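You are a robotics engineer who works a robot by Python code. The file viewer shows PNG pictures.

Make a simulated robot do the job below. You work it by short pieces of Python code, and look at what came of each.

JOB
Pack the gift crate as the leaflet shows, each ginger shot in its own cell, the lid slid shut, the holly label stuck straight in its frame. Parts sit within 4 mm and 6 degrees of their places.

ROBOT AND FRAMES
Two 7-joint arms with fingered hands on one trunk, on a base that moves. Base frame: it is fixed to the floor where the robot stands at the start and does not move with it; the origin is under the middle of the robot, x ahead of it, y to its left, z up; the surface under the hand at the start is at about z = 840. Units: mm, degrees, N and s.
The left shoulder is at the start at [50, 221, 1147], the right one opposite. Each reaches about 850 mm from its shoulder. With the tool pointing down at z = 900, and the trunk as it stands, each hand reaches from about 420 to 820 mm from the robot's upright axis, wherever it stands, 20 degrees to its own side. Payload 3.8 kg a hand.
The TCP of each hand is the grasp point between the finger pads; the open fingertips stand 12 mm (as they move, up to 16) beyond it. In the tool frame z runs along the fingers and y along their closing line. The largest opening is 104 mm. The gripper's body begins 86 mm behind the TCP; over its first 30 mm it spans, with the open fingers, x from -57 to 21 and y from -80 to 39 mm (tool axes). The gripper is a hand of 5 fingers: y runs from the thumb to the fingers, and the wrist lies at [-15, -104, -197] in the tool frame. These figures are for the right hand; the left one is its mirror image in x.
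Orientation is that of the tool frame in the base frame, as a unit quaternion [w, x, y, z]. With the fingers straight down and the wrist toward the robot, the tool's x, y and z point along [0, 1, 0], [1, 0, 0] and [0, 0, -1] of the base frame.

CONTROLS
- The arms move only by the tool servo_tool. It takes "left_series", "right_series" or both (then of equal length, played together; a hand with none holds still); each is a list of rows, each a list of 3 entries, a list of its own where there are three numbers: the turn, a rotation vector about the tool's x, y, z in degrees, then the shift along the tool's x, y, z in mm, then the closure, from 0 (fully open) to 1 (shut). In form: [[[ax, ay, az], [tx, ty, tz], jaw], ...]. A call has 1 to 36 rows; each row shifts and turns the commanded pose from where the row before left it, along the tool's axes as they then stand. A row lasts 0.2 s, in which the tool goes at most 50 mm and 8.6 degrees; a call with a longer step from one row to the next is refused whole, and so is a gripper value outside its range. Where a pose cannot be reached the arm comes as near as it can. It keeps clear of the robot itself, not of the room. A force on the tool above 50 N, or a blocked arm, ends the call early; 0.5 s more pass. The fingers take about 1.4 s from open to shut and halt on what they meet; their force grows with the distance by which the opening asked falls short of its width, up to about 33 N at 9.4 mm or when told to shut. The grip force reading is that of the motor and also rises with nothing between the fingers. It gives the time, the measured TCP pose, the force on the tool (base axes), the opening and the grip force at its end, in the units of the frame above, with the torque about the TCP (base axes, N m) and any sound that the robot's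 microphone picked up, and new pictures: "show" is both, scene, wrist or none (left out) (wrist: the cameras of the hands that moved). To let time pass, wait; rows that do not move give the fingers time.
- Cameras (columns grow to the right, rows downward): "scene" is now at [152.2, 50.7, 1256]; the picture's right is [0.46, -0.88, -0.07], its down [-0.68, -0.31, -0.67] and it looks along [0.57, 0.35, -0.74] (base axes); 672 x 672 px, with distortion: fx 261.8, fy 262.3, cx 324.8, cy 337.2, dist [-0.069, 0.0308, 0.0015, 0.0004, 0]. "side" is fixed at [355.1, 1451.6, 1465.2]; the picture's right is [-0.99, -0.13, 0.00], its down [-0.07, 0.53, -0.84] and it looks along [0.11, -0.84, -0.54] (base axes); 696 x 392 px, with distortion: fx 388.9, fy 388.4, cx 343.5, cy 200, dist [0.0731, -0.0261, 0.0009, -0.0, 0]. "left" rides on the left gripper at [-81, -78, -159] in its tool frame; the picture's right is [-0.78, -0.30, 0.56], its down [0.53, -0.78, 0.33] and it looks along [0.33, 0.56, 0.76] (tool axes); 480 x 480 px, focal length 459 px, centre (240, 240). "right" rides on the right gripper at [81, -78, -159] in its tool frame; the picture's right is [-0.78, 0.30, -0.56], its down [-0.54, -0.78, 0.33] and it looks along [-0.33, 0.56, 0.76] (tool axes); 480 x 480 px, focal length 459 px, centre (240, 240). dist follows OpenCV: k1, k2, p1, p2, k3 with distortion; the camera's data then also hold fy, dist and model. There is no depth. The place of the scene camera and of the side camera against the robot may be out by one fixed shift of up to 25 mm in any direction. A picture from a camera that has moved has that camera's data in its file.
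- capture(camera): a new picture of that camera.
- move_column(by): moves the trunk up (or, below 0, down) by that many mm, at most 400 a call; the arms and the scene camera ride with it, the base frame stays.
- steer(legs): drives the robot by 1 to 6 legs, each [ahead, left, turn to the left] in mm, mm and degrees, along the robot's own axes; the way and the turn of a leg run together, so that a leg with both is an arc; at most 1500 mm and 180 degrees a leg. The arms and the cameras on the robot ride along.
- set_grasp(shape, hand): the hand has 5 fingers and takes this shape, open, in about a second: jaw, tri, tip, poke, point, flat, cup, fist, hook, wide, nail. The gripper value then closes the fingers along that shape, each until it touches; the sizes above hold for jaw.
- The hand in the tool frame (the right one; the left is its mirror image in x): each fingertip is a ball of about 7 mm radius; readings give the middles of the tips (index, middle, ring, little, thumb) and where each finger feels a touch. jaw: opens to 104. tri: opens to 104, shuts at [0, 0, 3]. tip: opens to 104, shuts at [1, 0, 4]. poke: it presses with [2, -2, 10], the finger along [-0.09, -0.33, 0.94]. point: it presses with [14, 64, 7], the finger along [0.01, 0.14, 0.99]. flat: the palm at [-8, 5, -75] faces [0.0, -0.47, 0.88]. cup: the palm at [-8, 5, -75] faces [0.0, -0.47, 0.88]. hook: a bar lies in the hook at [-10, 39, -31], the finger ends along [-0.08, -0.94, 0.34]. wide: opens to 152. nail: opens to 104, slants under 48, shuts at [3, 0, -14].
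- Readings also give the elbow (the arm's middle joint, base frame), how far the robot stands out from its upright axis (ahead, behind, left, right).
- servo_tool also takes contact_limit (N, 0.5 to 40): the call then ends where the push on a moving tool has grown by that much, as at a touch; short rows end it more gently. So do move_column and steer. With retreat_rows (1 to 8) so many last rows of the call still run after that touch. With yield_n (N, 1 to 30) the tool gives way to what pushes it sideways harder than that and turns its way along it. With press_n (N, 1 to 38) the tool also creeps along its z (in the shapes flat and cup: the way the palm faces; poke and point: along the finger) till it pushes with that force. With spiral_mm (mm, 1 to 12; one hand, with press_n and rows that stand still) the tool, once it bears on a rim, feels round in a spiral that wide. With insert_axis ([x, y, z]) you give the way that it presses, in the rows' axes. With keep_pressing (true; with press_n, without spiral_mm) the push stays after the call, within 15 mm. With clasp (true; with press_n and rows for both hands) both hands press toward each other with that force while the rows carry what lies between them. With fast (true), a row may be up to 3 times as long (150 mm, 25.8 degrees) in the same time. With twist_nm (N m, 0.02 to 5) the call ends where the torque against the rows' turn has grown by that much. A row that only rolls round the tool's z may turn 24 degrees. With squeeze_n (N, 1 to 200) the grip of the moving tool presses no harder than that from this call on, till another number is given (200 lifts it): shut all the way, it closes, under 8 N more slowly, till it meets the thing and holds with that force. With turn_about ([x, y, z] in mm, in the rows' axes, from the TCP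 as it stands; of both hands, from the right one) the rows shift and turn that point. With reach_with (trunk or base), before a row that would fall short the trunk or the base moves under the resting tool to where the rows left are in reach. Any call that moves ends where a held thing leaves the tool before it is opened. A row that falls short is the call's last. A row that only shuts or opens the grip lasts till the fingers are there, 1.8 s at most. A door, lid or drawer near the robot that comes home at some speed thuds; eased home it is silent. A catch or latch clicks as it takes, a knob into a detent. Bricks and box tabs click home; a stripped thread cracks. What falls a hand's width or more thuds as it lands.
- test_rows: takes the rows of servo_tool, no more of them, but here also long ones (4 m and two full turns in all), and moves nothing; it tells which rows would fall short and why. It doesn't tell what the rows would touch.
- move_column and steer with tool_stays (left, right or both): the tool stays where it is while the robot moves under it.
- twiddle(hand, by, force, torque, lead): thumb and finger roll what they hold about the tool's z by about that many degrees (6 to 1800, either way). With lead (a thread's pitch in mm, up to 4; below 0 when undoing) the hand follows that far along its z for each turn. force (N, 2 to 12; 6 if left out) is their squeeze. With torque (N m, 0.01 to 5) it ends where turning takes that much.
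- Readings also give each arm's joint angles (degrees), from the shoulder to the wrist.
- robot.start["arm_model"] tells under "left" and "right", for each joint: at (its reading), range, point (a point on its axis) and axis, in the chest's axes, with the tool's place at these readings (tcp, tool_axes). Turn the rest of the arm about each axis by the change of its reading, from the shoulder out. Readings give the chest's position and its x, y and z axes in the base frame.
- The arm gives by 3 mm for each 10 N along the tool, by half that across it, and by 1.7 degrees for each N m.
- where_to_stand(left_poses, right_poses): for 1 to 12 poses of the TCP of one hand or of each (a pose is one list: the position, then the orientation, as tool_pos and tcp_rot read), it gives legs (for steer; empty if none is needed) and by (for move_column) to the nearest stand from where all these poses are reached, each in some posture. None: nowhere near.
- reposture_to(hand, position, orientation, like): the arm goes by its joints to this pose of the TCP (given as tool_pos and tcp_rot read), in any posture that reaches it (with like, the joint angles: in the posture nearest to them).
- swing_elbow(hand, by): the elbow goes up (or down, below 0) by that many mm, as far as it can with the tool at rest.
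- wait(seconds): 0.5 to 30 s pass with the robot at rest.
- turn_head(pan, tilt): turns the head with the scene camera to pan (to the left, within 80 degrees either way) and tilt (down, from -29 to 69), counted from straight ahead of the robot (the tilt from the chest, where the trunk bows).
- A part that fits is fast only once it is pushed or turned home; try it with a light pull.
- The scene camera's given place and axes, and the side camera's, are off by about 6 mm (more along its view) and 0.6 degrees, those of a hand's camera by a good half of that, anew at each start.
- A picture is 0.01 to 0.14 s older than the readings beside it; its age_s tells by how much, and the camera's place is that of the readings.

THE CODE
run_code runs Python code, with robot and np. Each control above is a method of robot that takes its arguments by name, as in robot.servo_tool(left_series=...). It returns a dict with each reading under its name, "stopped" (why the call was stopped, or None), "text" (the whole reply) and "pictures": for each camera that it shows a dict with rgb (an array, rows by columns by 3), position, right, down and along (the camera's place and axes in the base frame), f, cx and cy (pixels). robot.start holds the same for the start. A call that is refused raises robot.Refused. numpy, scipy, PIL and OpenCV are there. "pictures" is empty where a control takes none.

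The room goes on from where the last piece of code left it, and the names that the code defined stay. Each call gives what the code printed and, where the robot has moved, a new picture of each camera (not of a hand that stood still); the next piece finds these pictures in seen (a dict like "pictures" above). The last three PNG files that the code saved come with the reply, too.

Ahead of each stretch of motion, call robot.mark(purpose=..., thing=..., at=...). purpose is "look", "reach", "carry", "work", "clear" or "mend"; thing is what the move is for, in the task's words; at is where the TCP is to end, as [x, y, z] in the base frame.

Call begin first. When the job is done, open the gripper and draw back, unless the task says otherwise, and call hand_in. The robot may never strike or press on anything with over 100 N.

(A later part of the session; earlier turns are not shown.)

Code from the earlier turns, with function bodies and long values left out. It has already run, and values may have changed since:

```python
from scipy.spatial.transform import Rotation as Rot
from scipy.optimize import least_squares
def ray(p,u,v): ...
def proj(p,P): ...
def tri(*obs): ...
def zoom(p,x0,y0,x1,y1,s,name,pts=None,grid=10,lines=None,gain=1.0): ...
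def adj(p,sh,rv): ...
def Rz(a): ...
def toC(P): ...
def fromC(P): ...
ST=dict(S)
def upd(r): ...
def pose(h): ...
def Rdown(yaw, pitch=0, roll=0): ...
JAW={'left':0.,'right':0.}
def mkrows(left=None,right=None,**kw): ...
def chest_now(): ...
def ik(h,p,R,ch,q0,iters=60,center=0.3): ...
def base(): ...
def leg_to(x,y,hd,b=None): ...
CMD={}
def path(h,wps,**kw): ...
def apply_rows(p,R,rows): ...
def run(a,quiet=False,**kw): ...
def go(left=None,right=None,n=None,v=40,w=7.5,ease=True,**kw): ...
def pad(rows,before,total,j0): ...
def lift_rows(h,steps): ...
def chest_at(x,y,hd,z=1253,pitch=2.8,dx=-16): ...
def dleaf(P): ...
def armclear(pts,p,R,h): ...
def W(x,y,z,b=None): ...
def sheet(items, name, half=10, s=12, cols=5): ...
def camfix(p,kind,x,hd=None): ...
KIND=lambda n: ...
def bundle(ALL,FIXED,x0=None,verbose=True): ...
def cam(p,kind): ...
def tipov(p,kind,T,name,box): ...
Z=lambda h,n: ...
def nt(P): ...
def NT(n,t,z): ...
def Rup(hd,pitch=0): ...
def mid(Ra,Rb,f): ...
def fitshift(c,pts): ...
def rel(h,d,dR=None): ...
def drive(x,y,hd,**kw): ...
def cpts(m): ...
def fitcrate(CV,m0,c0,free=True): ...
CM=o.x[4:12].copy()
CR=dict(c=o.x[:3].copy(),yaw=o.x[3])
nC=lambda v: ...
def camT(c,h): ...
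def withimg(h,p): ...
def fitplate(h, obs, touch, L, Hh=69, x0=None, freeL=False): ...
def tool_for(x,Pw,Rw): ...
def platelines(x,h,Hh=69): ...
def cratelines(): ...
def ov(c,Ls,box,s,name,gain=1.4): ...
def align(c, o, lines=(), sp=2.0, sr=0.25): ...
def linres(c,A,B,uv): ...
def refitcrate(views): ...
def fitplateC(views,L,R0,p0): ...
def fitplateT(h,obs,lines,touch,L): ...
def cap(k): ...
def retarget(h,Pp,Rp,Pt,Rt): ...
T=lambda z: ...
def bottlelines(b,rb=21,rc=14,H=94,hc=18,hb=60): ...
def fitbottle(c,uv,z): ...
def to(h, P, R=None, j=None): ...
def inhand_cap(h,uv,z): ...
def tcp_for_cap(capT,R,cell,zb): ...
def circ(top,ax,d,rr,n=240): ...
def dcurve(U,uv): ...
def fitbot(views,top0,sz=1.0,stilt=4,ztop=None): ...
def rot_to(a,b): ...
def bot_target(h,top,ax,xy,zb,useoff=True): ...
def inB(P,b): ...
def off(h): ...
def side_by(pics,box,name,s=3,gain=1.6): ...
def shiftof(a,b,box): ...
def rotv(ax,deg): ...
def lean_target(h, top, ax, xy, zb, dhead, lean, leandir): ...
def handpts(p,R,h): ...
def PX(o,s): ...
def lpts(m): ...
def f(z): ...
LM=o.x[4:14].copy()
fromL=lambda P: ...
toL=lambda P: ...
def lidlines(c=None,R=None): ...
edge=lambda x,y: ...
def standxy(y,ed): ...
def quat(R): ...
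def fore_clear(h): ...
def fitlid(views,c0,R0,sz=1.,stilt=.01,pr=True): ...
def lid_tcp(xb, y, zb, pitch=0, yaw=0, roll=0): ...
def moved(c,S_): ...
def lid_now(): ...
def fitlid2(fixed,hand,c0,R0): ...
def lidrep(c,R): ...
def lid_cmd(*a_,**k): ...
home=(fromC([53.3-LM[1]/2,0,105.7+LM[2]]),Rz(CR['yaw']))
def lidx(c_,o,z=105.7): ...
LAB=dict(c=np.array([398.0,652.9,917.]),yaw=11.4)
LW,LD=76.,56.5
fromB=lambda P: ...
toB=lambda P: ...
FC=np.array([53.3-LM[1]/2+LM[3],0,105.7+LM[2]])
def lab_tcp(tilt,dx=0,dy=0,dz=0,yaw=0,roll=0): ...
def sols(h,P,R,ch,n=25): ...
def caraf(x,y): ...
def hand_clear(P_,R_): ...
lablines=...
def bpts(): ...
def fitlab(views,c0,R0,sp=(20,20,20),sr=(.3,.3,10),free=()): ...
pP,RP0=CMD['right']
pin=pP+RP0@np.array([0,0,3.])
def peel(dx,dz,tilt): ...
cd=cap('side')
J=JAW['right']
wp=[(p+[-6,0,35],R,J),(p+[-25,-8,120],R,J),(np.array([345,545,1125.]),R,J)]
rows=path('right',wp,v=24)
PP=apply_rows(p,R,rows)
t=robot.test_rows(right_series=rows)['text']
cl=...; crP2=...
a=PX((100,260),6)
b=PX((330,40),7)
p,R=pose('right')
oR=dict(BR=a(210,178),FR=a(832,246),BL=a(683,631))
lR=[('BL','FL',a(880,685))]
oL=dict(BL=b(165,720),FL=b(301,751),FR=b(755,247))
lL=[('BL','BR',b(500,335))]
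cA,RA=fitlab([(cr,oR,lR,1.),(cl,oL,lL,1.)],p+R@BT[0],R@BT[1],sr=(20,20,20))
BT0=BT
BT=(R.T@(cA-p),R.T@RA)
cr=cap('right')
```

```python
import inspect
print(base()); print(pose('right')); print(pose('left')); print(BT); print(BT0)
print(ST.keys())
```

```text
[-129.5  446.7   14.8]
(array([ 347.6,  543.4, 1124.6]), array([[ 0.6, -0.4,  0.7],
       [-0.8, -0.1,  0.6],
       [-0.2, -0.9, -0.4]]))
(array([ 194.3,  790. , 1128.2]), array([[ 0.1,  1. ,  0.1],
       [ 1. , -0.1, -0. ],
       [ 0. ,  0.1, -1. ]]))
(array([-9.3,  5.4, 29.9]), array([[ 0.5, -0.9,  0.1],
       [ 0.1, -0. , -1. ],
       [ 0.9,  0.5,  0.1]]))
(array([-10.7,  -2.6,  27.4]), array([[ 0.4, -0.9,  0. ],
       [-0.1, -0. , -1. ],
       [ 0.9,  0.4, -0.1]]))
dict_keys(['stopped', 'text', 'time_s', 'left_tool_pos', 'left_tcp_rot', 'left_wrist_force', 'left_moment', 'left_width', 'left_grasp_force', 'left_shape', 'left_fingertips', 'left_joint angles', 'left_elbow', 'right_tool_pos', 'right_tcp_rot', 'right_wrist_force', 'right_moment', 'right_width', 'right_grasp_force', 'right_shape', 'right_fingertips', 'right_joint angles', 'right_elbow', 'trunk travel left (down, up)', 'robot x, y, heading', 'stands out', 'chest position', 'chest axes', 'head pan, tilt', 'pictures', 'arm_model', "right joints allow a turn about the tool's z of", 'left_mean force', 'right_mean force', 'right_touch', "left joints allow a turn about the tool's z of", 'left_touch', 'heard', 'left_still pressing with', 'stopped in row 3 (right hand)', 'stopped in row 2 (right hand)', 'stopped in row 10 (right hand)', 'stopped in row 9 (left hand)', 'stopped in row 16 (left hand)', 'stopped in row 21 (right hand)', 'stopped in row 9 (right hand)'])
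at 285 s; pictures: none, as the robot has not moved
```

```python
np.set_printoptions(precision=2,suppress=True)
cs=cap('scene'); cr=cap('right'); cd=cap('side')
from PIL import Image
Image.fromarray(cs['rgb']).save('a.png'); Image.fromarray(cr['rgb']).save('b.png'); Image.fromarray(cd['rgb']).save('c.png')
print(ST['stands out'])
```

```text
[503.0, 341.0, 578.0, 454.0]
at 285 s; pictures: a.png, b.png, c.png
```

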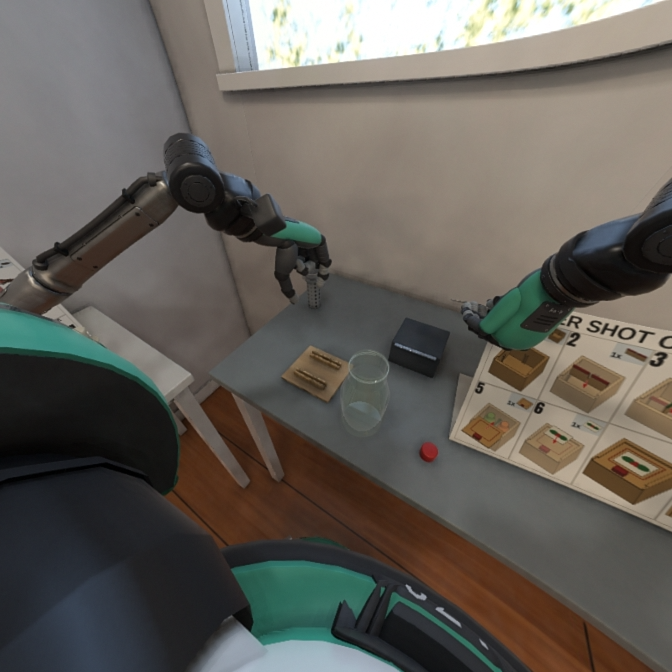

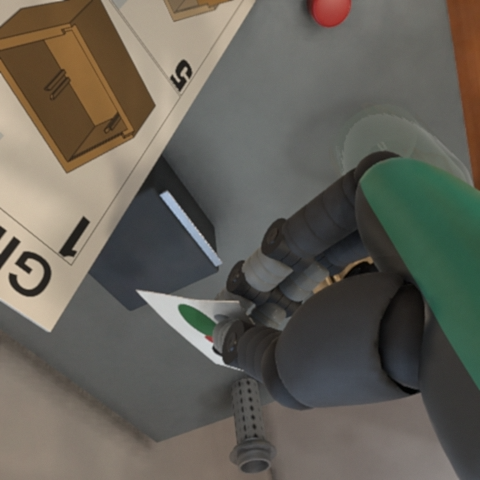

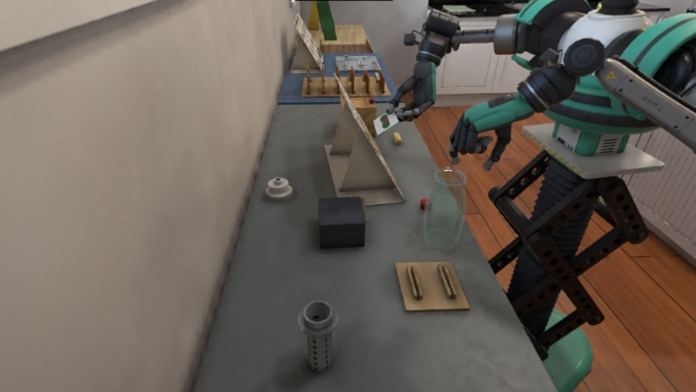

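```python
b0=base(); tgt=(-60,-95,7)
leg=leg_to(*tgt)
def arcpose(b,leg,t):
    th=np.radians(leg[2]*t); d=np.array(leg[:2])*t
    if abs(th)>1e-5: d=np.array([[np.sin(th),-(1-np.cos(th))],[1-np.cos(th),np.sin(th)]])@d/th
    p=np.array([b[0],b[1],0])+Rz(b[2])@np.r_[d,0]; return np.array([p[0],p[1],b[2]+leg[2]*t])
pr,Rr=pose('right'); pl,Rl=pose('left')
loc=lambda p,R:(Rz(-b0[2])@(p-[b0[0],b0[1],0]),Rz(-b0[2])@R)
lr=loc(pr,Rr); ll=loc(pl,Rl)
for t in np.linspace(0,1,11):
    b=arcpose(b0,leg,t); p=W(*lr[0],b=b); R=Rz(b[2])@lr[1]
    L=lablines(p+R@BT[0],R@BT[1])[0]
    p2=W(*ll[0],b=b)
    print(round(t,1),b.round(0),p.round(0),hand_clear(p,R),'label-leaf',dleaf(L).min().round(0),'left',p2.round(0),dleaf(p2).round(0),'edge',round(edge(*b[:2])))
q0=np.array(ST['right_joint angles'])
for st in [(-60,-95,7),(-60,-110,10),(-80,-120,12),(-50,-80,5)]:
    for tl in (45,52):
        P_,R_=lab_tcp(tl); q,e,mg,pts=ik('right',P_,R_,chest_at(*st),q0,iters=120)
        print(st,tl,P_.round(0),q.round(0),round(e,1),round(mg),pts[3].round(0))
```

```text
0.0 [-130.  447.   15.] [ 348.  543. 1125.] {'carafe': 112, 'leaf': 67, 'low': 1088} label-leaf 31.0 left [ 194.  790. 1128.] [340.] edge 275
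0.1 [-119.  393.   14.] [ 359.  483. 1125.] {'carafe': 157, 'leaf': 69, 'low': 1088} label-leaf 32.0 left [ 209.  732. 1128.] [288.] edge 274
0.2 [-110.  339.   13.] [ 370.  423. 1125.] {'carafe': 210, 'leaf': 74, 'low': 1088} label-leaf 31.0 left [ 223.  674. 1128.] [241.] edge 274
0.3 [-101.  285.   12.] [ 380.  362. 1125.] {'carafe': 265, 'leaf': 80, 'low': 1088} label-leaf 37.0 left [ 237.  615. 1128.] [200.] edge 274
0.4 [-93. 231.  12.] [ 389.  302. 1125.] {'carafe': 321, 'leaf': 87, 'low': 1088} label-leaf 43.0 left [ 249.  556. 1128.] [173.] edge 276
0.5 [-86. 177.  11.] [ 397.  241. 1125.] {'carafe': 378, 'leaf': 95, 'low': 1088} label-leaf 50.0 left [ 261.  498. 1128.] [164.] edge 278
0.6 [-79. 123.  10.] [ 404.  180. 1125.] {'carafe': 435, 'leaf': 103, 'low': 1088} label-leaf 58.0 left [ 272.  439. 1128.] [169.] edge 281
0.7 [-73.  68.   9.] [ 411.  119. 1125.] {'carafe': 494, 'leaf': 113, 'low': 1088} label-leaf 66.0 left [ 282.  379. 1128.] [175.] edge 284
0.8 [-68.  14.   9.] [ 417.   58. 1125.] {'carafe': 552, 'leaf': 128, 'low': 1088} label-leaf 75.0 left [ 291.  320. 1128.] [181.] edge 288
0.9 [-64. -40.   8.] [ 422.   -3. 1125.] {'carafe': 611, 'leaf': 160, 'low': 1088} label-leaf 98.0 left [ 300.  261. 1128.] [188.] edge 294
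1.0 [-60. -95.   7.] [ 426.  -64. 1125.] {'carafe': 670, 'leaf': 201, 'low': 1088} label-leaf 145.0 left [ 307.  201. 1128.] [196.] edge 299
(-60, -95, 7) 45 [483. -33. 991.] [  79.   32.  -82.   90.   84.  -68. -147.] 0.0 25 [ 261. -408. 1190.]
(-60, -95, 7) 52 [488. -32. 994.] [  78.   27.  -78.   82.   89.  -75. -151.] 0.0 21 [ 267. -387. 1188.]
(-60, -110, 10) 45 [483. -33. 991.] [  78.   34.  -82.   92.   83.  -67. -144.] 0.0 28 [ 274. -415. 1191.]
(-60, -110, 10) 52 [488. -32. 994.] [  78.   30.  -78.   84.   88.  -75. -148.] 0.0 24 [ 279. -396. 1188.]
(-80, -120, 12) 45 [483. -33. 991.] [  78.   33.  -81.   88.   83.  -68. -146.] 0.0 26 [ 265. -410. 1191.]
(-80, -120, 12) 52 [488. -32. 994.] [  78.   29.  -77.   79.   89.  -75. -150.] 0.0 22 [ 270. -389. 1189.]
(-50, -80, 5) 45 [483. -33. 991.] [  78.   32.  -82.   92.   84.  -68. -148.] 0.0 24 [ 259. -406. 1190.]
(-50, -80, 5) 52 [488. -32. 994.] [  78.   28.  -78.   84.   89.  -75. -151.] 0.0 21 [ 266. -386. 1188.]
at 285 s; pictures: none, as the robot has not moved
```

```python
robot.mark(purpose='carry',thing='holly label',at=[426,-60,1125])
r=drive(-60,-100,8)
r=upd(robot.turn_head(pan=0,tilt=38))
print(base(),pose('right')[0],pose('left')[0])
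cs=cap('scene'); cr=cap('right'); cl=cap('left')
Ls=cratelines()+lidlines(*home)
p,R=pose('right'); LL=lablines(p+R@BT[0],R@BT[1])
print(proj(cs,[fromC(FC)]),proj(cl,[fromC(FC)]),proj(cr,[fromC(FC)]))
```

```text
t 289.1 stopped None base [-58.2, -103.0, 8.7] chest [-73.2, -102.3, 1255.0]
left [301.1, 206.1, 1128.1] yaw -12.0 z [0.084, -0.014, -0.996] F [0.9, -0.1, 0.6] w 40.9 g 0.0 q [12.9, 72.2, 8.4, 136.0, 73.3, -77.5, 23.9] el [-63.8, 403.1, 1176.4]
right [424.9, -53.4, 1125.8] yaw -170.2 z [0.75, 0.504, -0.427] F [-0.5, -0.4, -0.6] w 0.0 g 7.1 q [82.1, 39.8, -69.9, 117.9, 71.7, -82.2, -123.0] el [260.0, -446.5, 1219.1]
   right_touch [[6.4, 0.4, 4.1], [-8.3, -0.1, 3.1], None, None, [1.0, -0.3, 2.4]]
[ -58.1 -102.9    8.7] [ 425.8  -53.9 1125.3] [ 301.6  205.5 1128.5]
[[317.83 350.43]] [[449.17  66.  ]] [[166.87 207.73]]
at 290 s; pictures: scene, right, left, side
```

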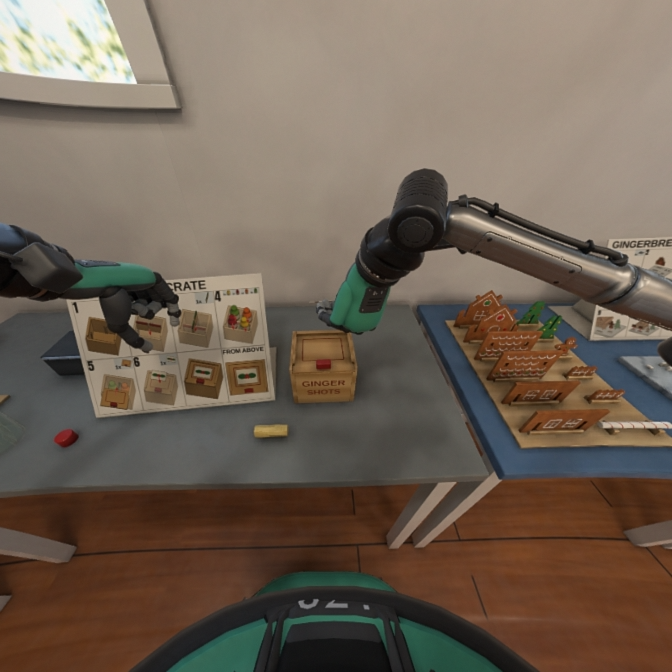

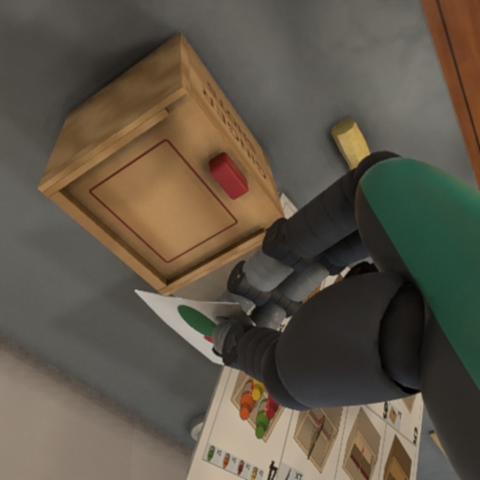

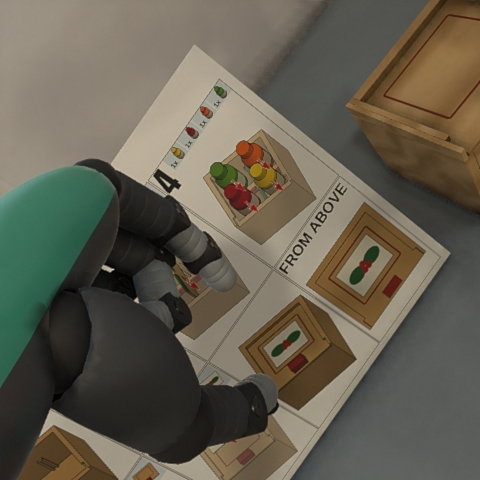

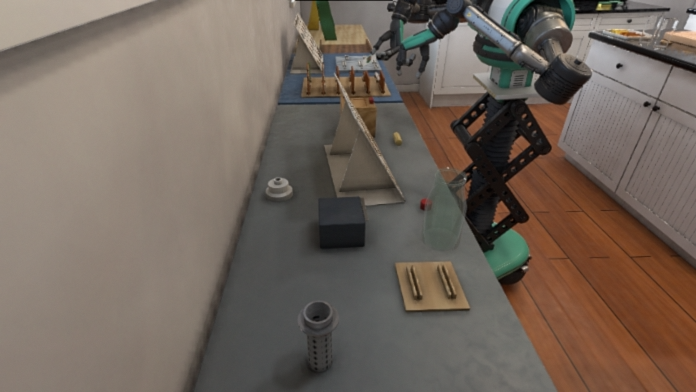

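```python
ov(cr,Ls+LL,(30,20,310,390),3.2,'a.png',gain=1.3)
zoom(cr,70,120,260,280,5,'b.png',gain=1.4)
ov(cs,Ls+LL,(280,290,380,410),8,'c.png',gain=1.3)
print(cpts(CM).keys()); print(lpts(LM))
```

```text
dict_keys(['FRt', 'BRt', 'FLt', 'BLt', 'FLti', 'FRti', 'FLb', 'FRb', 'BLb', 'iBRf', 'iBLf', 'iBRt', 'iBLt', 'lipL', 'lipR', 'lipRo', 'lipLo', 'iFRl', 'iFLl', 'ledR', 'ledL'])
{'FL': (np.float64(-58.21120330495364), np.float64(65.80218794336497), 0), 'FR': (np.float64(-58.21120330495364), np.float64(-65.80218794336497), 0), 'BL': (np.float64(58.21120330495364), np.float64(65.80218794336497), 0), 'BR': (np.float64(58.21120330495364), np.float64(-65.80218794336497), 0), 'FLb': (np.float64(-58.21120330495364), np.float64(65.80218794336497), np.float64(-5.387948554850872)), 'FRb': (np.float64(-58.21120330495364), np.float64(-65.80218794336497), np.float64(-5.387948554850872)), 'BRb': (np.float64(58.21120330495364), np.float64(-65.80218794336497), np.float64(-5.387948554850872)), 'BLb': (np.float64(58.21120330495364), np.float64(65.80218794336497), np.float64(-5.387948554850872)), 'fFL': (np.float64(-25.68039666584604), np.float64(45.7612068756875), 0), 'kFL': (np.float64(-53.2742782944394), np.float64(14.72645784925533), np.float64(16.298968867838312)), 'kFLb': (np.float64(-53.2742782944394), np.float64(14.72645784925533), 0), 'fFR': (np.float64(-25.68039666584604), np.float64(-45.7612068756875), 0), 'kFR': (np.float64(-53.2742782944394), np.float64(-14.72645784925533), np.float64(16.298968867838312)), 'kFRb': (np.float64(-53.2742782944394), np.float64(-14.72645784925533), 0), 'fBL': (np.float64(46.488512041257884), np.float64(45.7612068756875), 0), 'kBL': (np.float64(-39.39343228652929), np.float64(14.72645784925533), np.float64(16.298968867838312)), 'kBLb': (np.float64(-39.39343228652929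), np.float64(14.72645784925533), 0), 'fBR': (np.float64(46.488512041257884), np.float64(-45.7612068756875), 0), 'kBR': (np.float64(-39.39343228652929), np.float64(-14.72645784925533), np.float64(16.298968867838312)), 'kBRb': (np.float64(-39.39343228652929), np.float64(-14.72645784925533), 0)}
at 290 s; pictures: a.png, b.png, c.png
```

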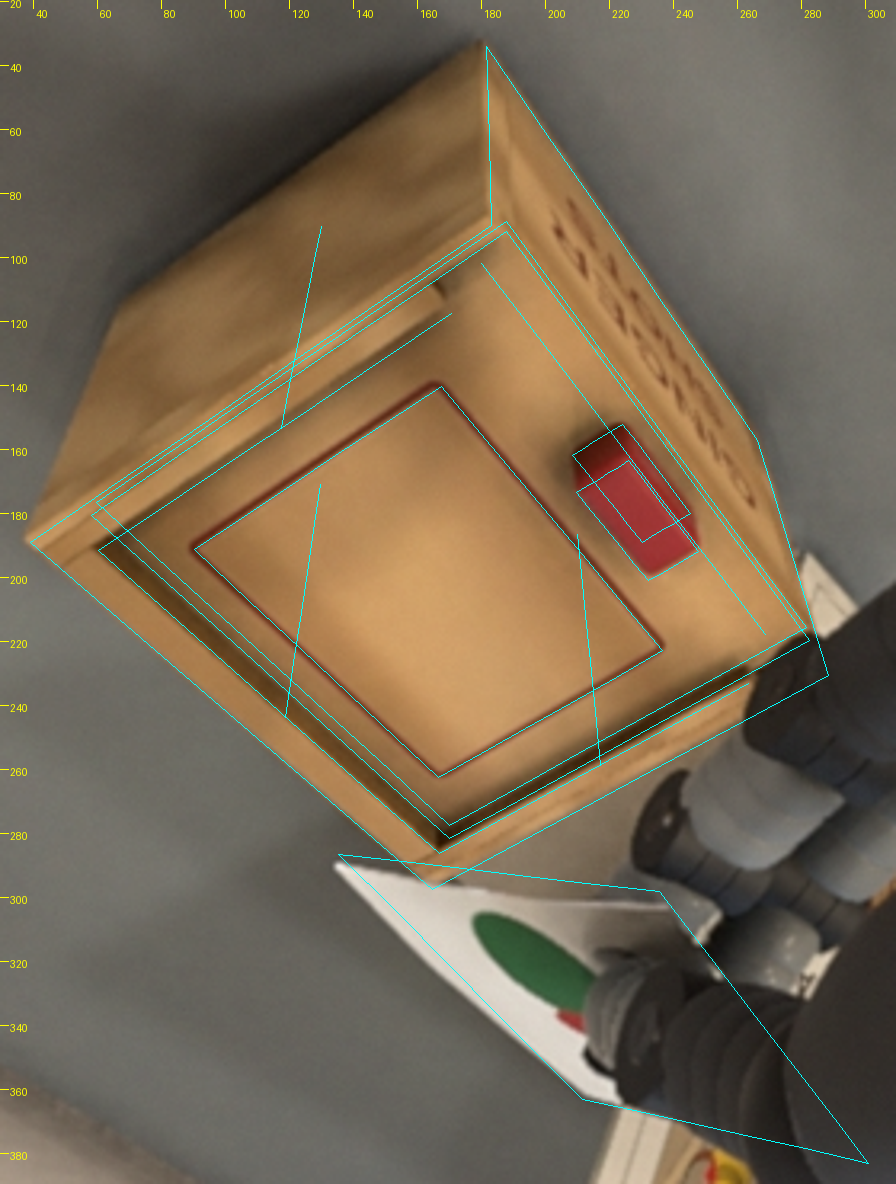

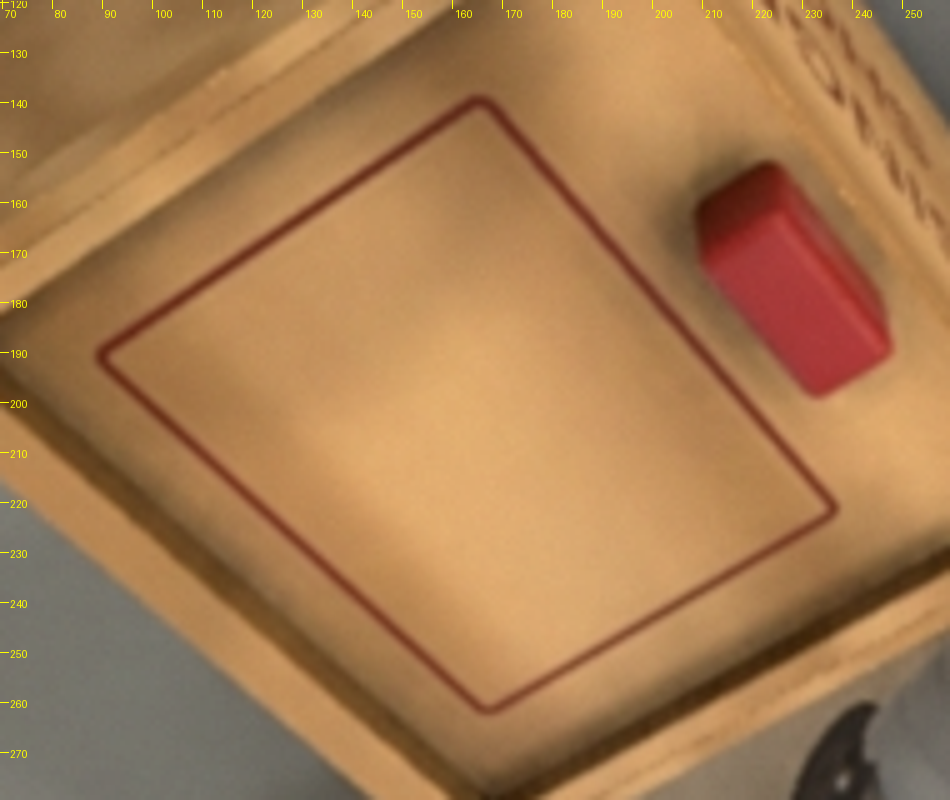

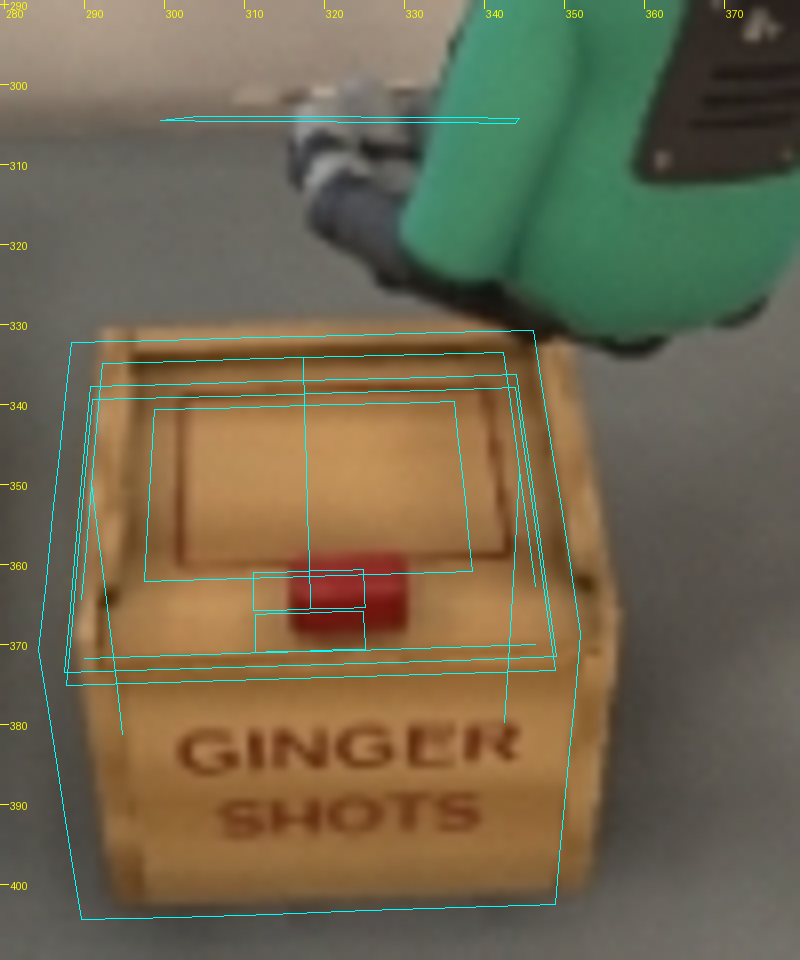

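```python
p_=PX((70,120),5)
fr={'fFR':p_(481,98),'fBR':p_(100,355),'fBL':p_(487,714),'fFL':p_(837,509)}
lid_r=fitlid([(cr,fr,[],.5)],home[0],home[1],sz=3)
print(lid_r[0],home[0],np.degrees(np.arctan2(lid_r[1][1,0],lid_r[1][0,0])))
SPH=[((6,20,4),8),((-11,20,4),8),((-28,20,0),8),((-43,22,-15),8),((10,42,-30),10),((-45,42,-45),10),((13,32,-75),12),((-45,28,-80),13),((0,-23,3),8),((8,-45,-50),15),((-15,0,-90),36),((-15,-35,-125),38),((-15,-70,-160),40),((-15,-104,-197),45),((88,-86,-166),26),((40,-70,-160),12),((5,-45,-95),22)]
def sph(h,P_,R_):
    X=np.array([s[0] for s in SPH],float)*[1 if h=='right' else -1,1,1]
    return P_+X@R_.T,np.array([s[1] for s in SPH])
def hh(pl,Rl,pr,Rr):
    A,a=sph('left',pl,Rl);B,b=sph('right',pr,Rr)
    return (np.linalg.norm(A[:,None]-B[None],axis=2)-a[:,None]-b[None]).min()
def camat(h,P_,R_):
    c0=cl if h=='left' else cr; p0,R0=CAM0[h]; q=dict(c0); D=R_@R0.T
    q['position']=P_+D@(np.array(c0['position'])-p0)
    for k in('right','down','along'): q[k]=D@np.array(c0[k])
    return q
CAM0={'left':pose('left'),'right':pose('right')}
Ph,Rh=lab_tcp(48,dz=3)
cBL=fromC(FC+[LD/2,LW/2,0]);cBR=fromC(FC+[LD/2,-LW/2,0]);cFL=fromC(FC+[-LD/2,LW/2,0]);cFR=fromC(FC+[-LD/2,-LW/2,0])
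crh=camat('right',Ph,Rh); print('right cam',toC(crh['position']),proj(crh,[cBR,cBL,cFL,cFR]).round(0).tolist())
nrm=(Rh@BT[1])[:,2]
ch=chest_now(); ql=np.array(ST['left_joint angles'])
res=[]
for x in (360,390,420,450):
  for y in (80,110,140,170):
    for z in (1050,1090,1130):
      for yw in (-30,-45,-60,-75):
        P_=np.array([x,y,z],float);R_=Rdown(yw,5,0)
        A,a=sph('left',P_,R_); dl=(dleaf(A)-a).min(); d2=hh(P_,R_,Ph+[0,0,20],Rh)
        if dl<40 or d2<45: continue
        c_=camat('left',P_,R_); uv=proj(c_,[cBL,cBR,cFL,cFR])
        if uv[:,0].max()>455 or uv[:,1].min()<25 or (uv[:,0]-0.55*(uv[:,1]-200)).min()<255 and uv[:,1].max()>200: continue
        v=c_['position']-cBL; d=np.linalg.norm(v); gz=np.degrees(np.arcsin(v@nrm/d))
        q,e,mg,pts=ik('left',P_,R_,ch,ql,iters=40)
        if e>1: continue
        res.append((round(gz),x,y,z,yw,round(dl),round(d2),round(d),round(mg),uv.round(0).tolist()))
for r_ in sorted(res,reverse=True)[:25]: print(r_)
```

```text
lid fit [-0.31, -1.4, 0.56, 0.0, 0.0, 0.68] res [ 0.38 -0.17 -0.33  0.57  0.13 -0.69 -0.2   0.18  0.19  0.01  0.  ]
[473.07 -13.95 952.75] [473.37 -12.55 952.2 ] 11.379141605237828
right cam [ -17.27 -167.51  282.19] [[134.0, 283.0], [210.0, 359.0], [292.0, 304.0], [235.0, 215.0]]
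(18, 450, 170, 1130, -75, 51, 175, 419, 27, [[298.0, 249.0], [278.0, 189.0], [353.0, 218.0], [327.0, 158.0]])
(18, 450, 140, 1130, -75, 57, 146, 406, 29, [[301.0, 279.0], [281.0, 214.0], [359.0, 248.0], [331.0, 183.0]])
(17, 450, 170, 1130, -60, 48, 176, 411, 34, [[334.0, 226.0], [329.0, 158.0], [398.0, 208.0], [387.0, 136.0]])
(16, 450, 140, 1130, -45, 53, 154, 392, 40, [[365.0, 244.0], [378.0, 165.0], [437.0, 243.0], [446.0, 156.0]])
(16, 450, 140, 1130, -60, 54, 148, 400, 35, [[331.0, 258.0], [325.0, 185.0], [396.0, 241.0], [385.0, 164.0]])
(16, 450, 110, 1130, -60, 60, 120, 390, 37, [[327.0, 291.0], [322.0, 213.0], [394.0, 277.0], [382.0, 194.0]])
(15, 450, 110, 1130, -45, 59, 125, 384, 41, [[353.0, 277.0], [367.0, 195.0], [425.0, 280.0], [436.0, 189.0]])
(15, 450, 80, 1130, -45, 69, 97, 379, 42, [[341.0, 312.0], [356.0, 226.0], [413.0, 318.0], [424.0, 223.0]])
(13, 420, 170, 1130, -60, 70, 176, 425, 35, [[304.0, 230.0], [301.0, 164.0], [363.0, 212.0], [355.0, 143.0]])
(13, 420, 140, 1130, -60, 77, 146, 413, 36, [[300.0, 260.0], [297.0, 190.0], [360.0, 244.0], [352.0, 170.0]])
(12, 450, 80, 1090, -45, 50, 83, 344, 44, [[318.0, 296.0], [335.0, 204.0], [394.0, 301.0], [408.0, 199.0]])
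(12, 420, 170, 1130, -45, 69, 178, 416, 40, [[345.0, 208.0], [359.0, 135.0], [410.0, 203.0], [421.0, 125.0]])
(12, 420, 140, 1130, -45, 76, 151, 406, 41, [[334.0, 239.0], [348.0, 163.0], [399.0, 237.0], [410.0, 155.0]])
(11, 420, 110, 1130, -45, 83, 121, 399, 39, [[322.0, 270.0], [337.0, 192.0], [387.0, 272.0], [399.0, 186.0]])
(11, 420, 80, 1130, -30, 92, 99, 389, 32, [[333.0, 285.0], [369.0, 204.0], [397.0, 306.0], [434.0, 216.0]])
(10, 420, 170, 1090, -60, 50, 156, 395, 37, [[282.0, 210.0], [281.0, 141.0], [343.0, 190.0], [337.0, 117.0]])
(10, 390, 170, 1130, -60, 95, 178, 440, 36, [[277.0, 233.0], [276.0, 169.0], [331.0, 216.0], [326.0, 150.0]])
(9, 420, 170, 1090, -45, 49, 159, 385, 42, [[325.0, 186.0], [340.0, 109.0], [393.0, 179.0], [406.0, 95.0]])
(9, 420, 140, 1090, -45, 56, 132, 374, 40, [[312.0, 218.0], [329.0, 139.0], [381.0, 215.0], [394.0, 128.0]])
(9, 390, 170, 1130, -45, 94, 181, 431, 36, [[317.0, 204.0], [331.0, 135.0], [376.0, 200.0], [388.0, 125.0]])
(8, 420, 110, 1090, -30, 66, 108, 359, 32, [[332.0, 235.0], [371.0, 150.0], [401.0, 252.0], [442.0, 156.0]])
(8, 420, 110, 1090, -45, 63, 106, 367, 38, [[299.0, 252.0], [317.0, 169.0], [367.0, 252.0], [382.0, 161.0]])
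(8, 390, 140, 1130, -30, 103, 157, 413, 28, [[346.0, 212.0], [379.0, 138.0], [406.0, 225.0], [441.0, 143.0]])
(8, 390, 140, 1130, -45, 101, 152, 422, 34, [[305.0, 234.0], [320.0, 162.0], [364.0, 232.0], [377.0, 154.0]])
(8, 390, 110, 1130, -30, 110, 128, 408, 26, [[327.0, 241.0], [361.0, 166.0], [386.0, 256.0], [421.0, 173.0]])
at 290 s; pictures: none, as the robot has not moved
```

```python
CR0=dict(CR); home0=home
CR['c']=CR['c']+[-0.3,-1.4,0]; CR['yaw']=11.2
home=(home[0]+[-0.3,-1.4,0],Rz(11.2))
Ph,Rh=lab_tcp(48,dz=20)
PL=np.array([435,115,1125.]);RL=Rdown(-42,5,0)
a=mkrows(left=[(PL,RL,0.6)],right=[(Ph,Rh,1)],v=22,w=4.5)
t=robot.test_rows(**a); print(t['text'][:400])
print(len(a['right_series']),Ph)
if 'short' not in t['text'] or 'no row' in t['text'].lower():
    robot.mark(purpose='carry',thing='holly label',at=Ph.round().tolist())
    r=run(a)
```

```text
every row is in reach
left fingertips at the last pose, as now bent (base frame): [[455.0, 96.0, 1124.0], [434.0, 127.0, 1173.0], [442.0, 142.0, 1180.0], [448.0, 151.0, 1186.0], [414.0, 133.0, 1120.0]]
right fingertips at the last pose, as now bent (base frame): [[486.0, -38.0, 1004.0], [477.0, -25.0, 1010.0], [469.0, -13.0, 1020.0], [453.0, -8.0, 1031.0], [490.0, -33.0, 1014.0]]
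8 [ 484.72  -34.3  1012.29]
t 292.6 stopped None base [-58.1, -102.9, 8.7] chest [-75.2, -104.5, 1255.2]
left [434.7, 114.2, 1126.3] yaw -42.2 z [0.067, -0.058, -0.996] F [-0.3, 0.4, -1.0] w 40.9 g 0.1 q [56.7, 41.5, -32.1, 102.7, 73.8, -82.8, -8.7] el [104.5, 329.2, 1135.8]
right [482.2, -34.4, 1011.9] yaw -168.0 z [0.538, 0.587, -0.605] F [0.4, 0.1, -0.2] w 0.0 g 6.6 q [74.0, 30.6, -71.8, 89.5, 82.4, -77.0, -147.4] el [268.4, -403.3, 1177.9]
   right_touch [[6.6, 0.1, 3.4], [-7.7, 0.0, 0.9], None, None, [1.1, -0.1, 2.9]]
   left joints allow a turn about the tool's z of [150.0, -190.0]
   right joints allow a turn about the tool's z of [300.0, -140.0]
at 293 s; pictures: scene, right, left, side
```

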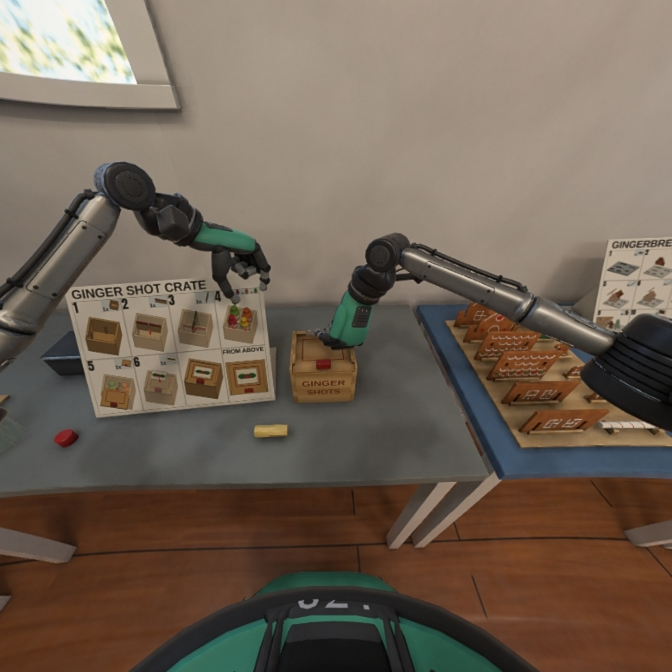

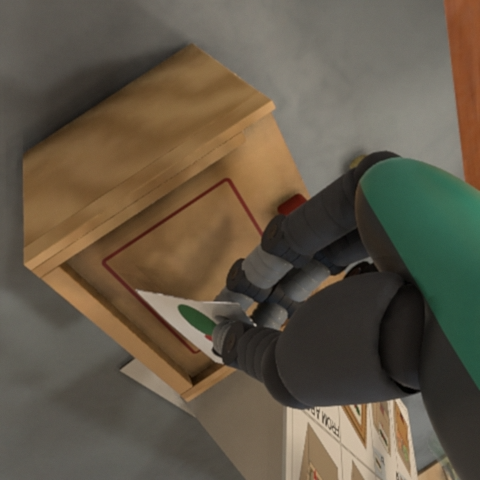

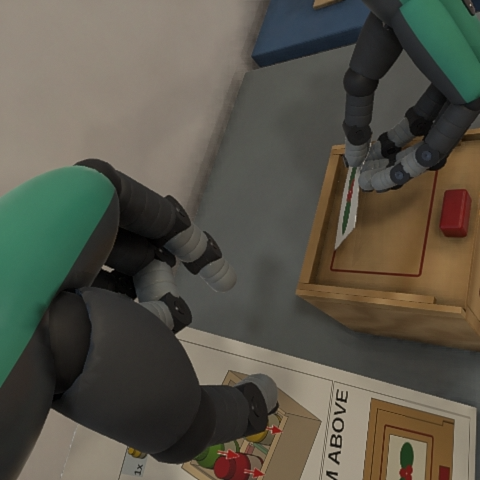

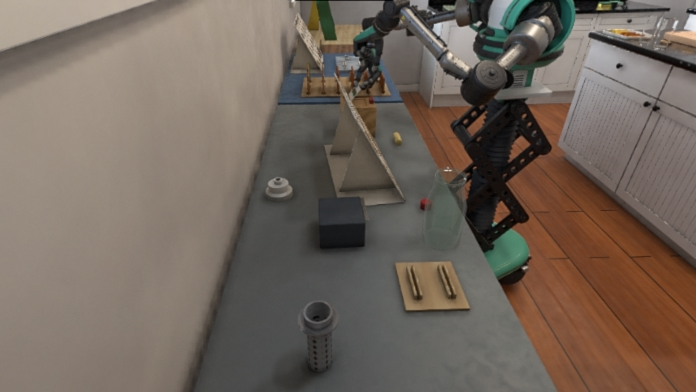

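```python
cs=cap('scene'); cr=cap('right'); cl=cap('left')
p,R=pose('right'); LL=lablines(p+R@BT[0],R@BT[1]); Ls=lidlines(*home)
zoom(cr,90,165,290,380,5,'a.png',gain=1.5)
zoom(cl,310,130,460,290,6.5,'b.png',gain=1.5)
ov(cl,Ls+LL,(290,110,480,330),4,'c.png')
print(proj(cr,LL[0][:4]).round(1),proj(cl,LL[0][:4]).round(1))
```

```text
[[235.4 296.5]
 [134.5 285. ]
 [211.  361.9]
 [300.9 381.7]] [[378.9 136.1]
 [353.7 170.3]
 [334.8 254.1]
 [358.6 232.1]]
at 293 s; pictures: a.png, b.png, c.png
```

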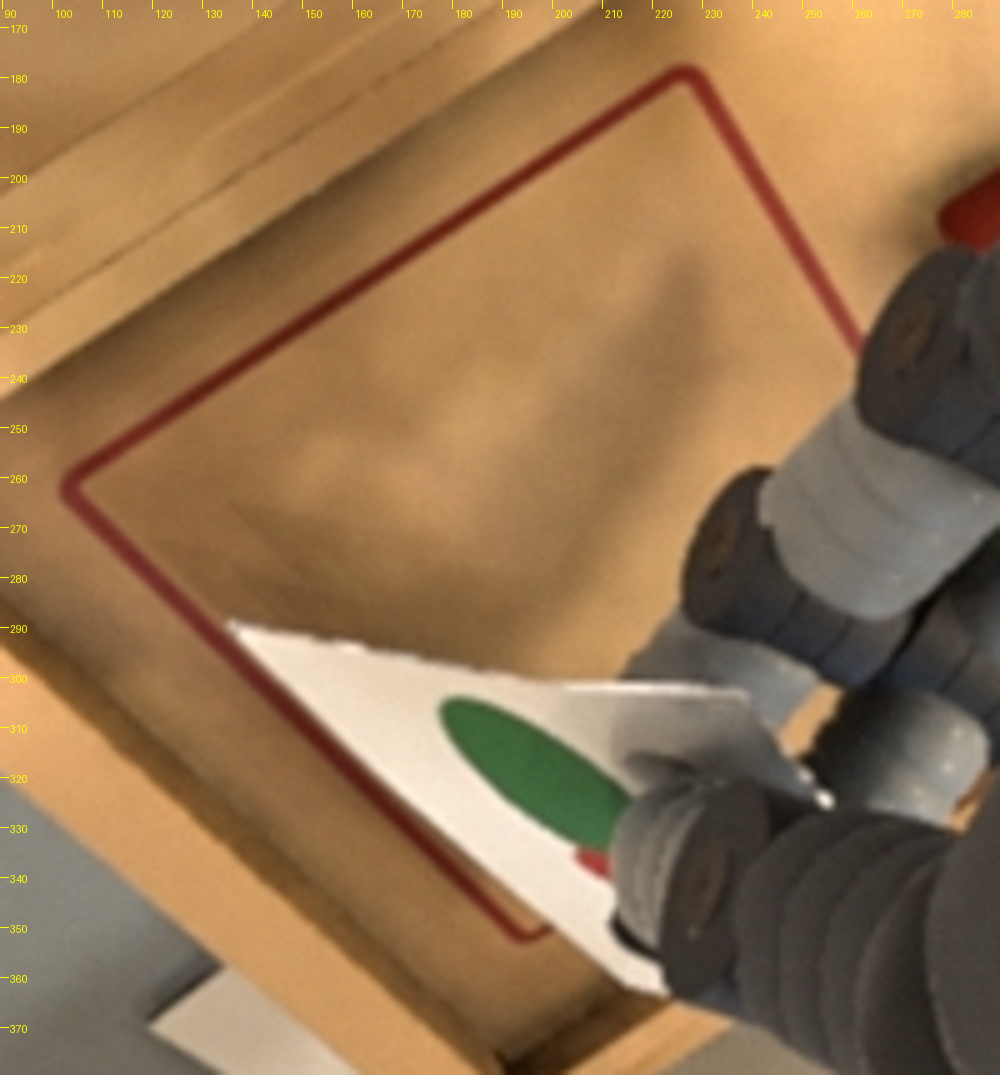

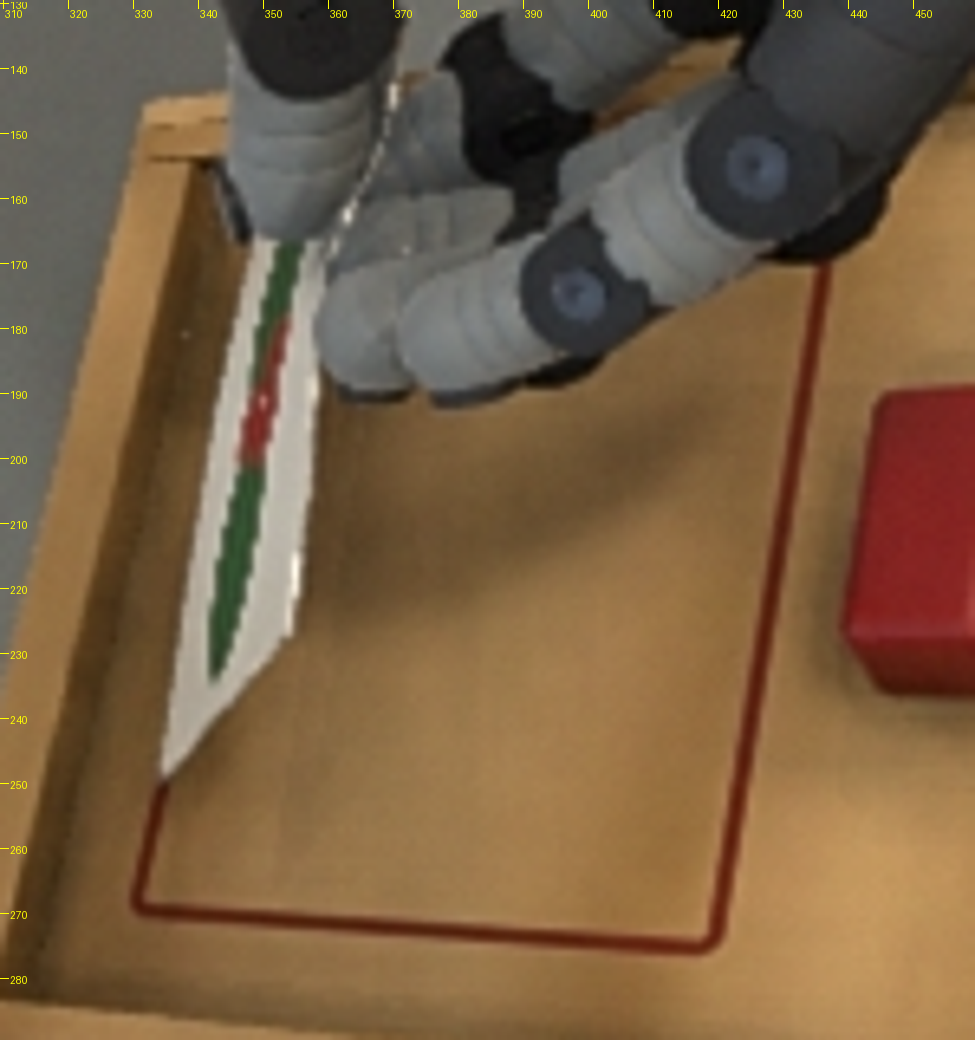

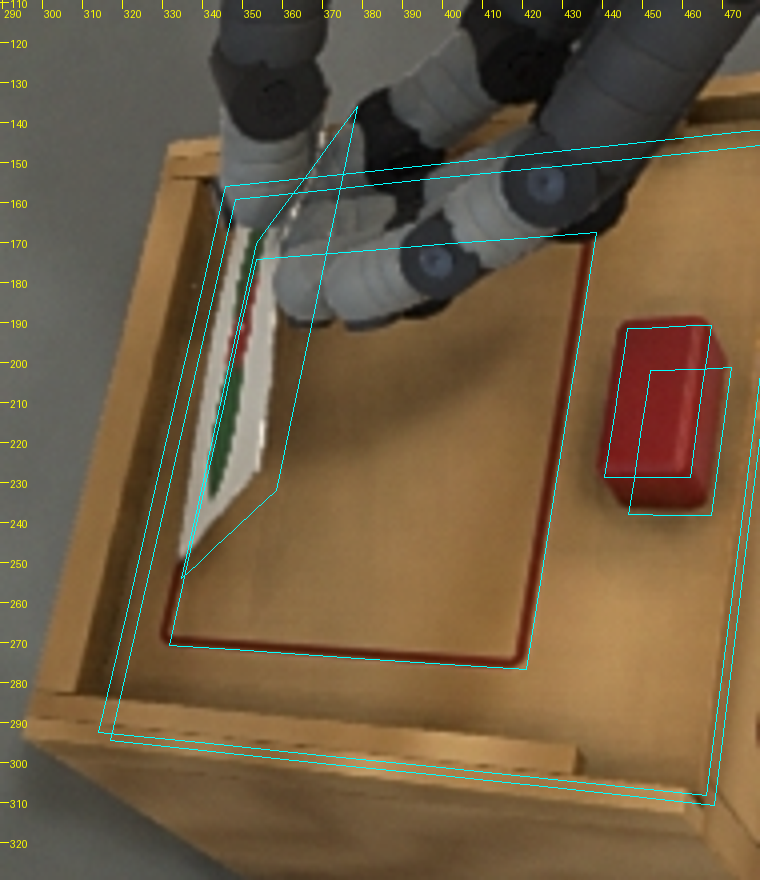

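```python
LP=lpts(LM); LWp=lambda k:home[0]+home[1]@np.array(LP[k])
def nudge(c,pts,lines,sp=2.5,sr=.5,s=.5):
    def f(z):
        cc=adj(c,z[:3],z[3:]); e=list(((proj(cc,[LWp(k) for k in pts])-np.array(list(pts.values())))/s).ravel())
        e+=[linres(cc,LWp(a_),LWp(b_),uv)/s for a_,b_,uv in lines]
        return np.r_[e,z[:3]/sp,z[3:]/sr]
    o=least_squares(f,np.zeros(6)); print('nudge',o.x,'res',o.fun[:-6]); return adj(c,o.x[:3],o.x[3:])
pa=PX((90,165),5); pb=PX((310,130),6.5)
cr2=nudge(cr,{'fFR':pa(688,70),'fBR':pa(65,487),'fBL':pa(526,941)},[('fFR','fFL',pa(860,345))])
cl2=nudge(cl,{'fBL':pb(136,909),'fFL':pb(715,949)},[('fFR','fFL',pb(825,270)),('fBL','fBR',pb(160,790))])
toL=lambda X:home[1].T@(np.array(X)-home[0])-[LM[3],0,0]   # frame-centred coords
frL=lambda x:home[0]+home[1]@(np.array(x,float)+[LM[3],0,0])
X,e=tri((cr2,*pa(625,987)),(cl2,*pb(163,781))); print('BL',toL(X),e)
def fitedge(views,x0):
    # far edge as straight line BR-BL
    def f(z):
        A,B=frL(z[:3]),frL(z[3:]); e=[]
        for cc,o,lines in views:
            for k,uv in o.items(): e+=list((proj(cc,[A if k=='BR' else B])[0]-uv)/.6)
            e+=[linres(cc,A,B,uv)/1. for uv in lines]
        return np.r_[e,(np.linalg.norm(A-B)-LW)/.7]
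    o=least_squares(f,x0); d=o.x[3:]-o.x[:3]
    print('BR',o.x[:3],'BL',o.x[3:],'len',np.linalg.norm(d),'yaw',np.degrees(np.arctan2(-d[0],d[1])),'roll',np.degrees(np.arctan2(d[2],d[1])),'res',o.fun); return o.x
E=fitedge([(cr2,{'BR':pa(226,620),'BL':pa(625,987)},[]),(cl2,{'BL':pb(163,781)},[pb(250,243)])],[28,-38,20,28,38,20])
# FL and FR by edge lengths
def onsph(c,uv,P,L):
    o,r_=ray(c,*uv); b=(o-P)@r_; D=b*b-((o-P)@(o-P)-L*L); 
    return [toL(o+r_*(-b+s*np.sqrt(max(D,0)))) for s in(-1,1)]
print('FL',onsph(cl2,pb(291,636),frL(E[3:]),LD)); print('FR',onsph(cr2,pa(744,694),frL(E[:3]),LD-.3))
print('model',[toL(x).round(1) for x in LL[0][:4]]); print('TCP',toL(p), ST['right_fingertips'])
```

```text
nudge [ 0.84 -0.18 -0.55 -0.08 -0.16  0.01] res [ 0.49 -0.35 -0.17 -0.05  0.47 -0.07 -0.96]
nudge [ 0.15 -0.02 -0.89 -0.15  0.15 -0.02] res [-0.27  0.05 -0.2  -0.14 -0.04 -0.59]
BL [24.65 36.59 21.42] [0.5, 0.5]
BR [ 27.05 -39.49  23.26] BL [24.78 36.59 21.51] len 76.1290617143344 yaw 1.7096553112682518 roll -1.315556106582267 res [-0.13  0.28  0.51 -0.88 -1.44 -0.19  0.97  0.18]
FL [array([-11.33,  37.45,  64.95]), array([ 33.04,  -1.5 , -19.4 ])]
FR [array([-10.41, -38.34,  65.13]), array([-5.86,  6.06, 23.35])]
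model [array([-12. , -37.7,  61.6]), array([ 25.7, -37.5,  19.5]), array([25.6, 38.5, 19.7]), array([-12.1,  38.3,  61.8])]
TCP [ -5.42 -21.84  59.7 ] [[6.9, 4.8, 2.1], [-10.7, 4.7, 2.9], [-27.8, 0.9, 0.3], [-43.1, 2.1, -11.2], [0.7, -5.8, 2.8]]
at 293 s; pictures: none, as the robot has not moved
```

```python
def edge_move(E,target,frac=1.0):
    A,B=frL(E[:3]),frL(E[3:]); m=(A+B)/2; d=(B-A)/np.linalg.norm(B-A); want=home[1][:,1]
    rv=np.cross(d,want)*frac; D=Rot.from_rotvec(rv).as_matrix()
    pc,Rc_=CMD.get('right',pose('right')); pm=pose('right')[0]
    pn=frL(target)+D@(pm-m)
    return pc+(pn-pm),D@Rc_
P1,R1=edge_move(E,[28.6,0,5],.75)
print(P1,CMD['right'][0],hand_clear(P1-[0,0,6],R1))
X_,r_=sph('right',P1-[0,0,6],R1); print(np.c_[[toL(x) for x in X_],r_][:8].round(0))
robot.mark(purpose='carry',thing='holly label',at=(P1-[0,0,5]).round().tolist())
r=go(right=[(P1,R1,1)],n=4)
cr=cap('right'); cl=cap('left')
zoom(cr,90,165,290,380,5,'a.png',gain=1.5)
zoom(cl,310,130,460,290,6.5,'b.png',gain=1.5)
```

```text
[486.61 -32.38 994.55] [ 484.72  -34.3  1012.29] {'carafe': 656, 'leaf': 117, 'low': 962}
[[-10. -24.  17.   8.]
 [-15.  -9.  23.   8.]
 [-24.   4.  31.   8.]
 [-40.  11.  43.   8.]
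 [-46. -43.  20.  10.]
 [-74.  -1.  47.  10.]
 [-67. -67.  54.  12.]
 [-87. -18.  78.  13.]]
t 293.8 stopped None base [-58.1, -102.9, 8.7] chest [-74.7, -104.6, 1255.2]
right [485.8, -32.6, 993.3] yaw -170.1 z [0.551, 0.58, -0.6] F [0.1, 0.0, 0.1] w 0.0 g 7.1 q [72.2, 30.4, -72.4, 88.7, 80.7, -74.7, -146.6] el [265.4, -401.6, 1168.8]
   right_touch [[7.1, 0.0, 2.7], [-6.8, -0.2, 1.1], None, None, [0.8, -1.1, 2.6]]
   right joints allow a turn about the tool's z of [300.0, -140.0]
at 294 s; pictures: scene, right, side, a.png, b.png
```

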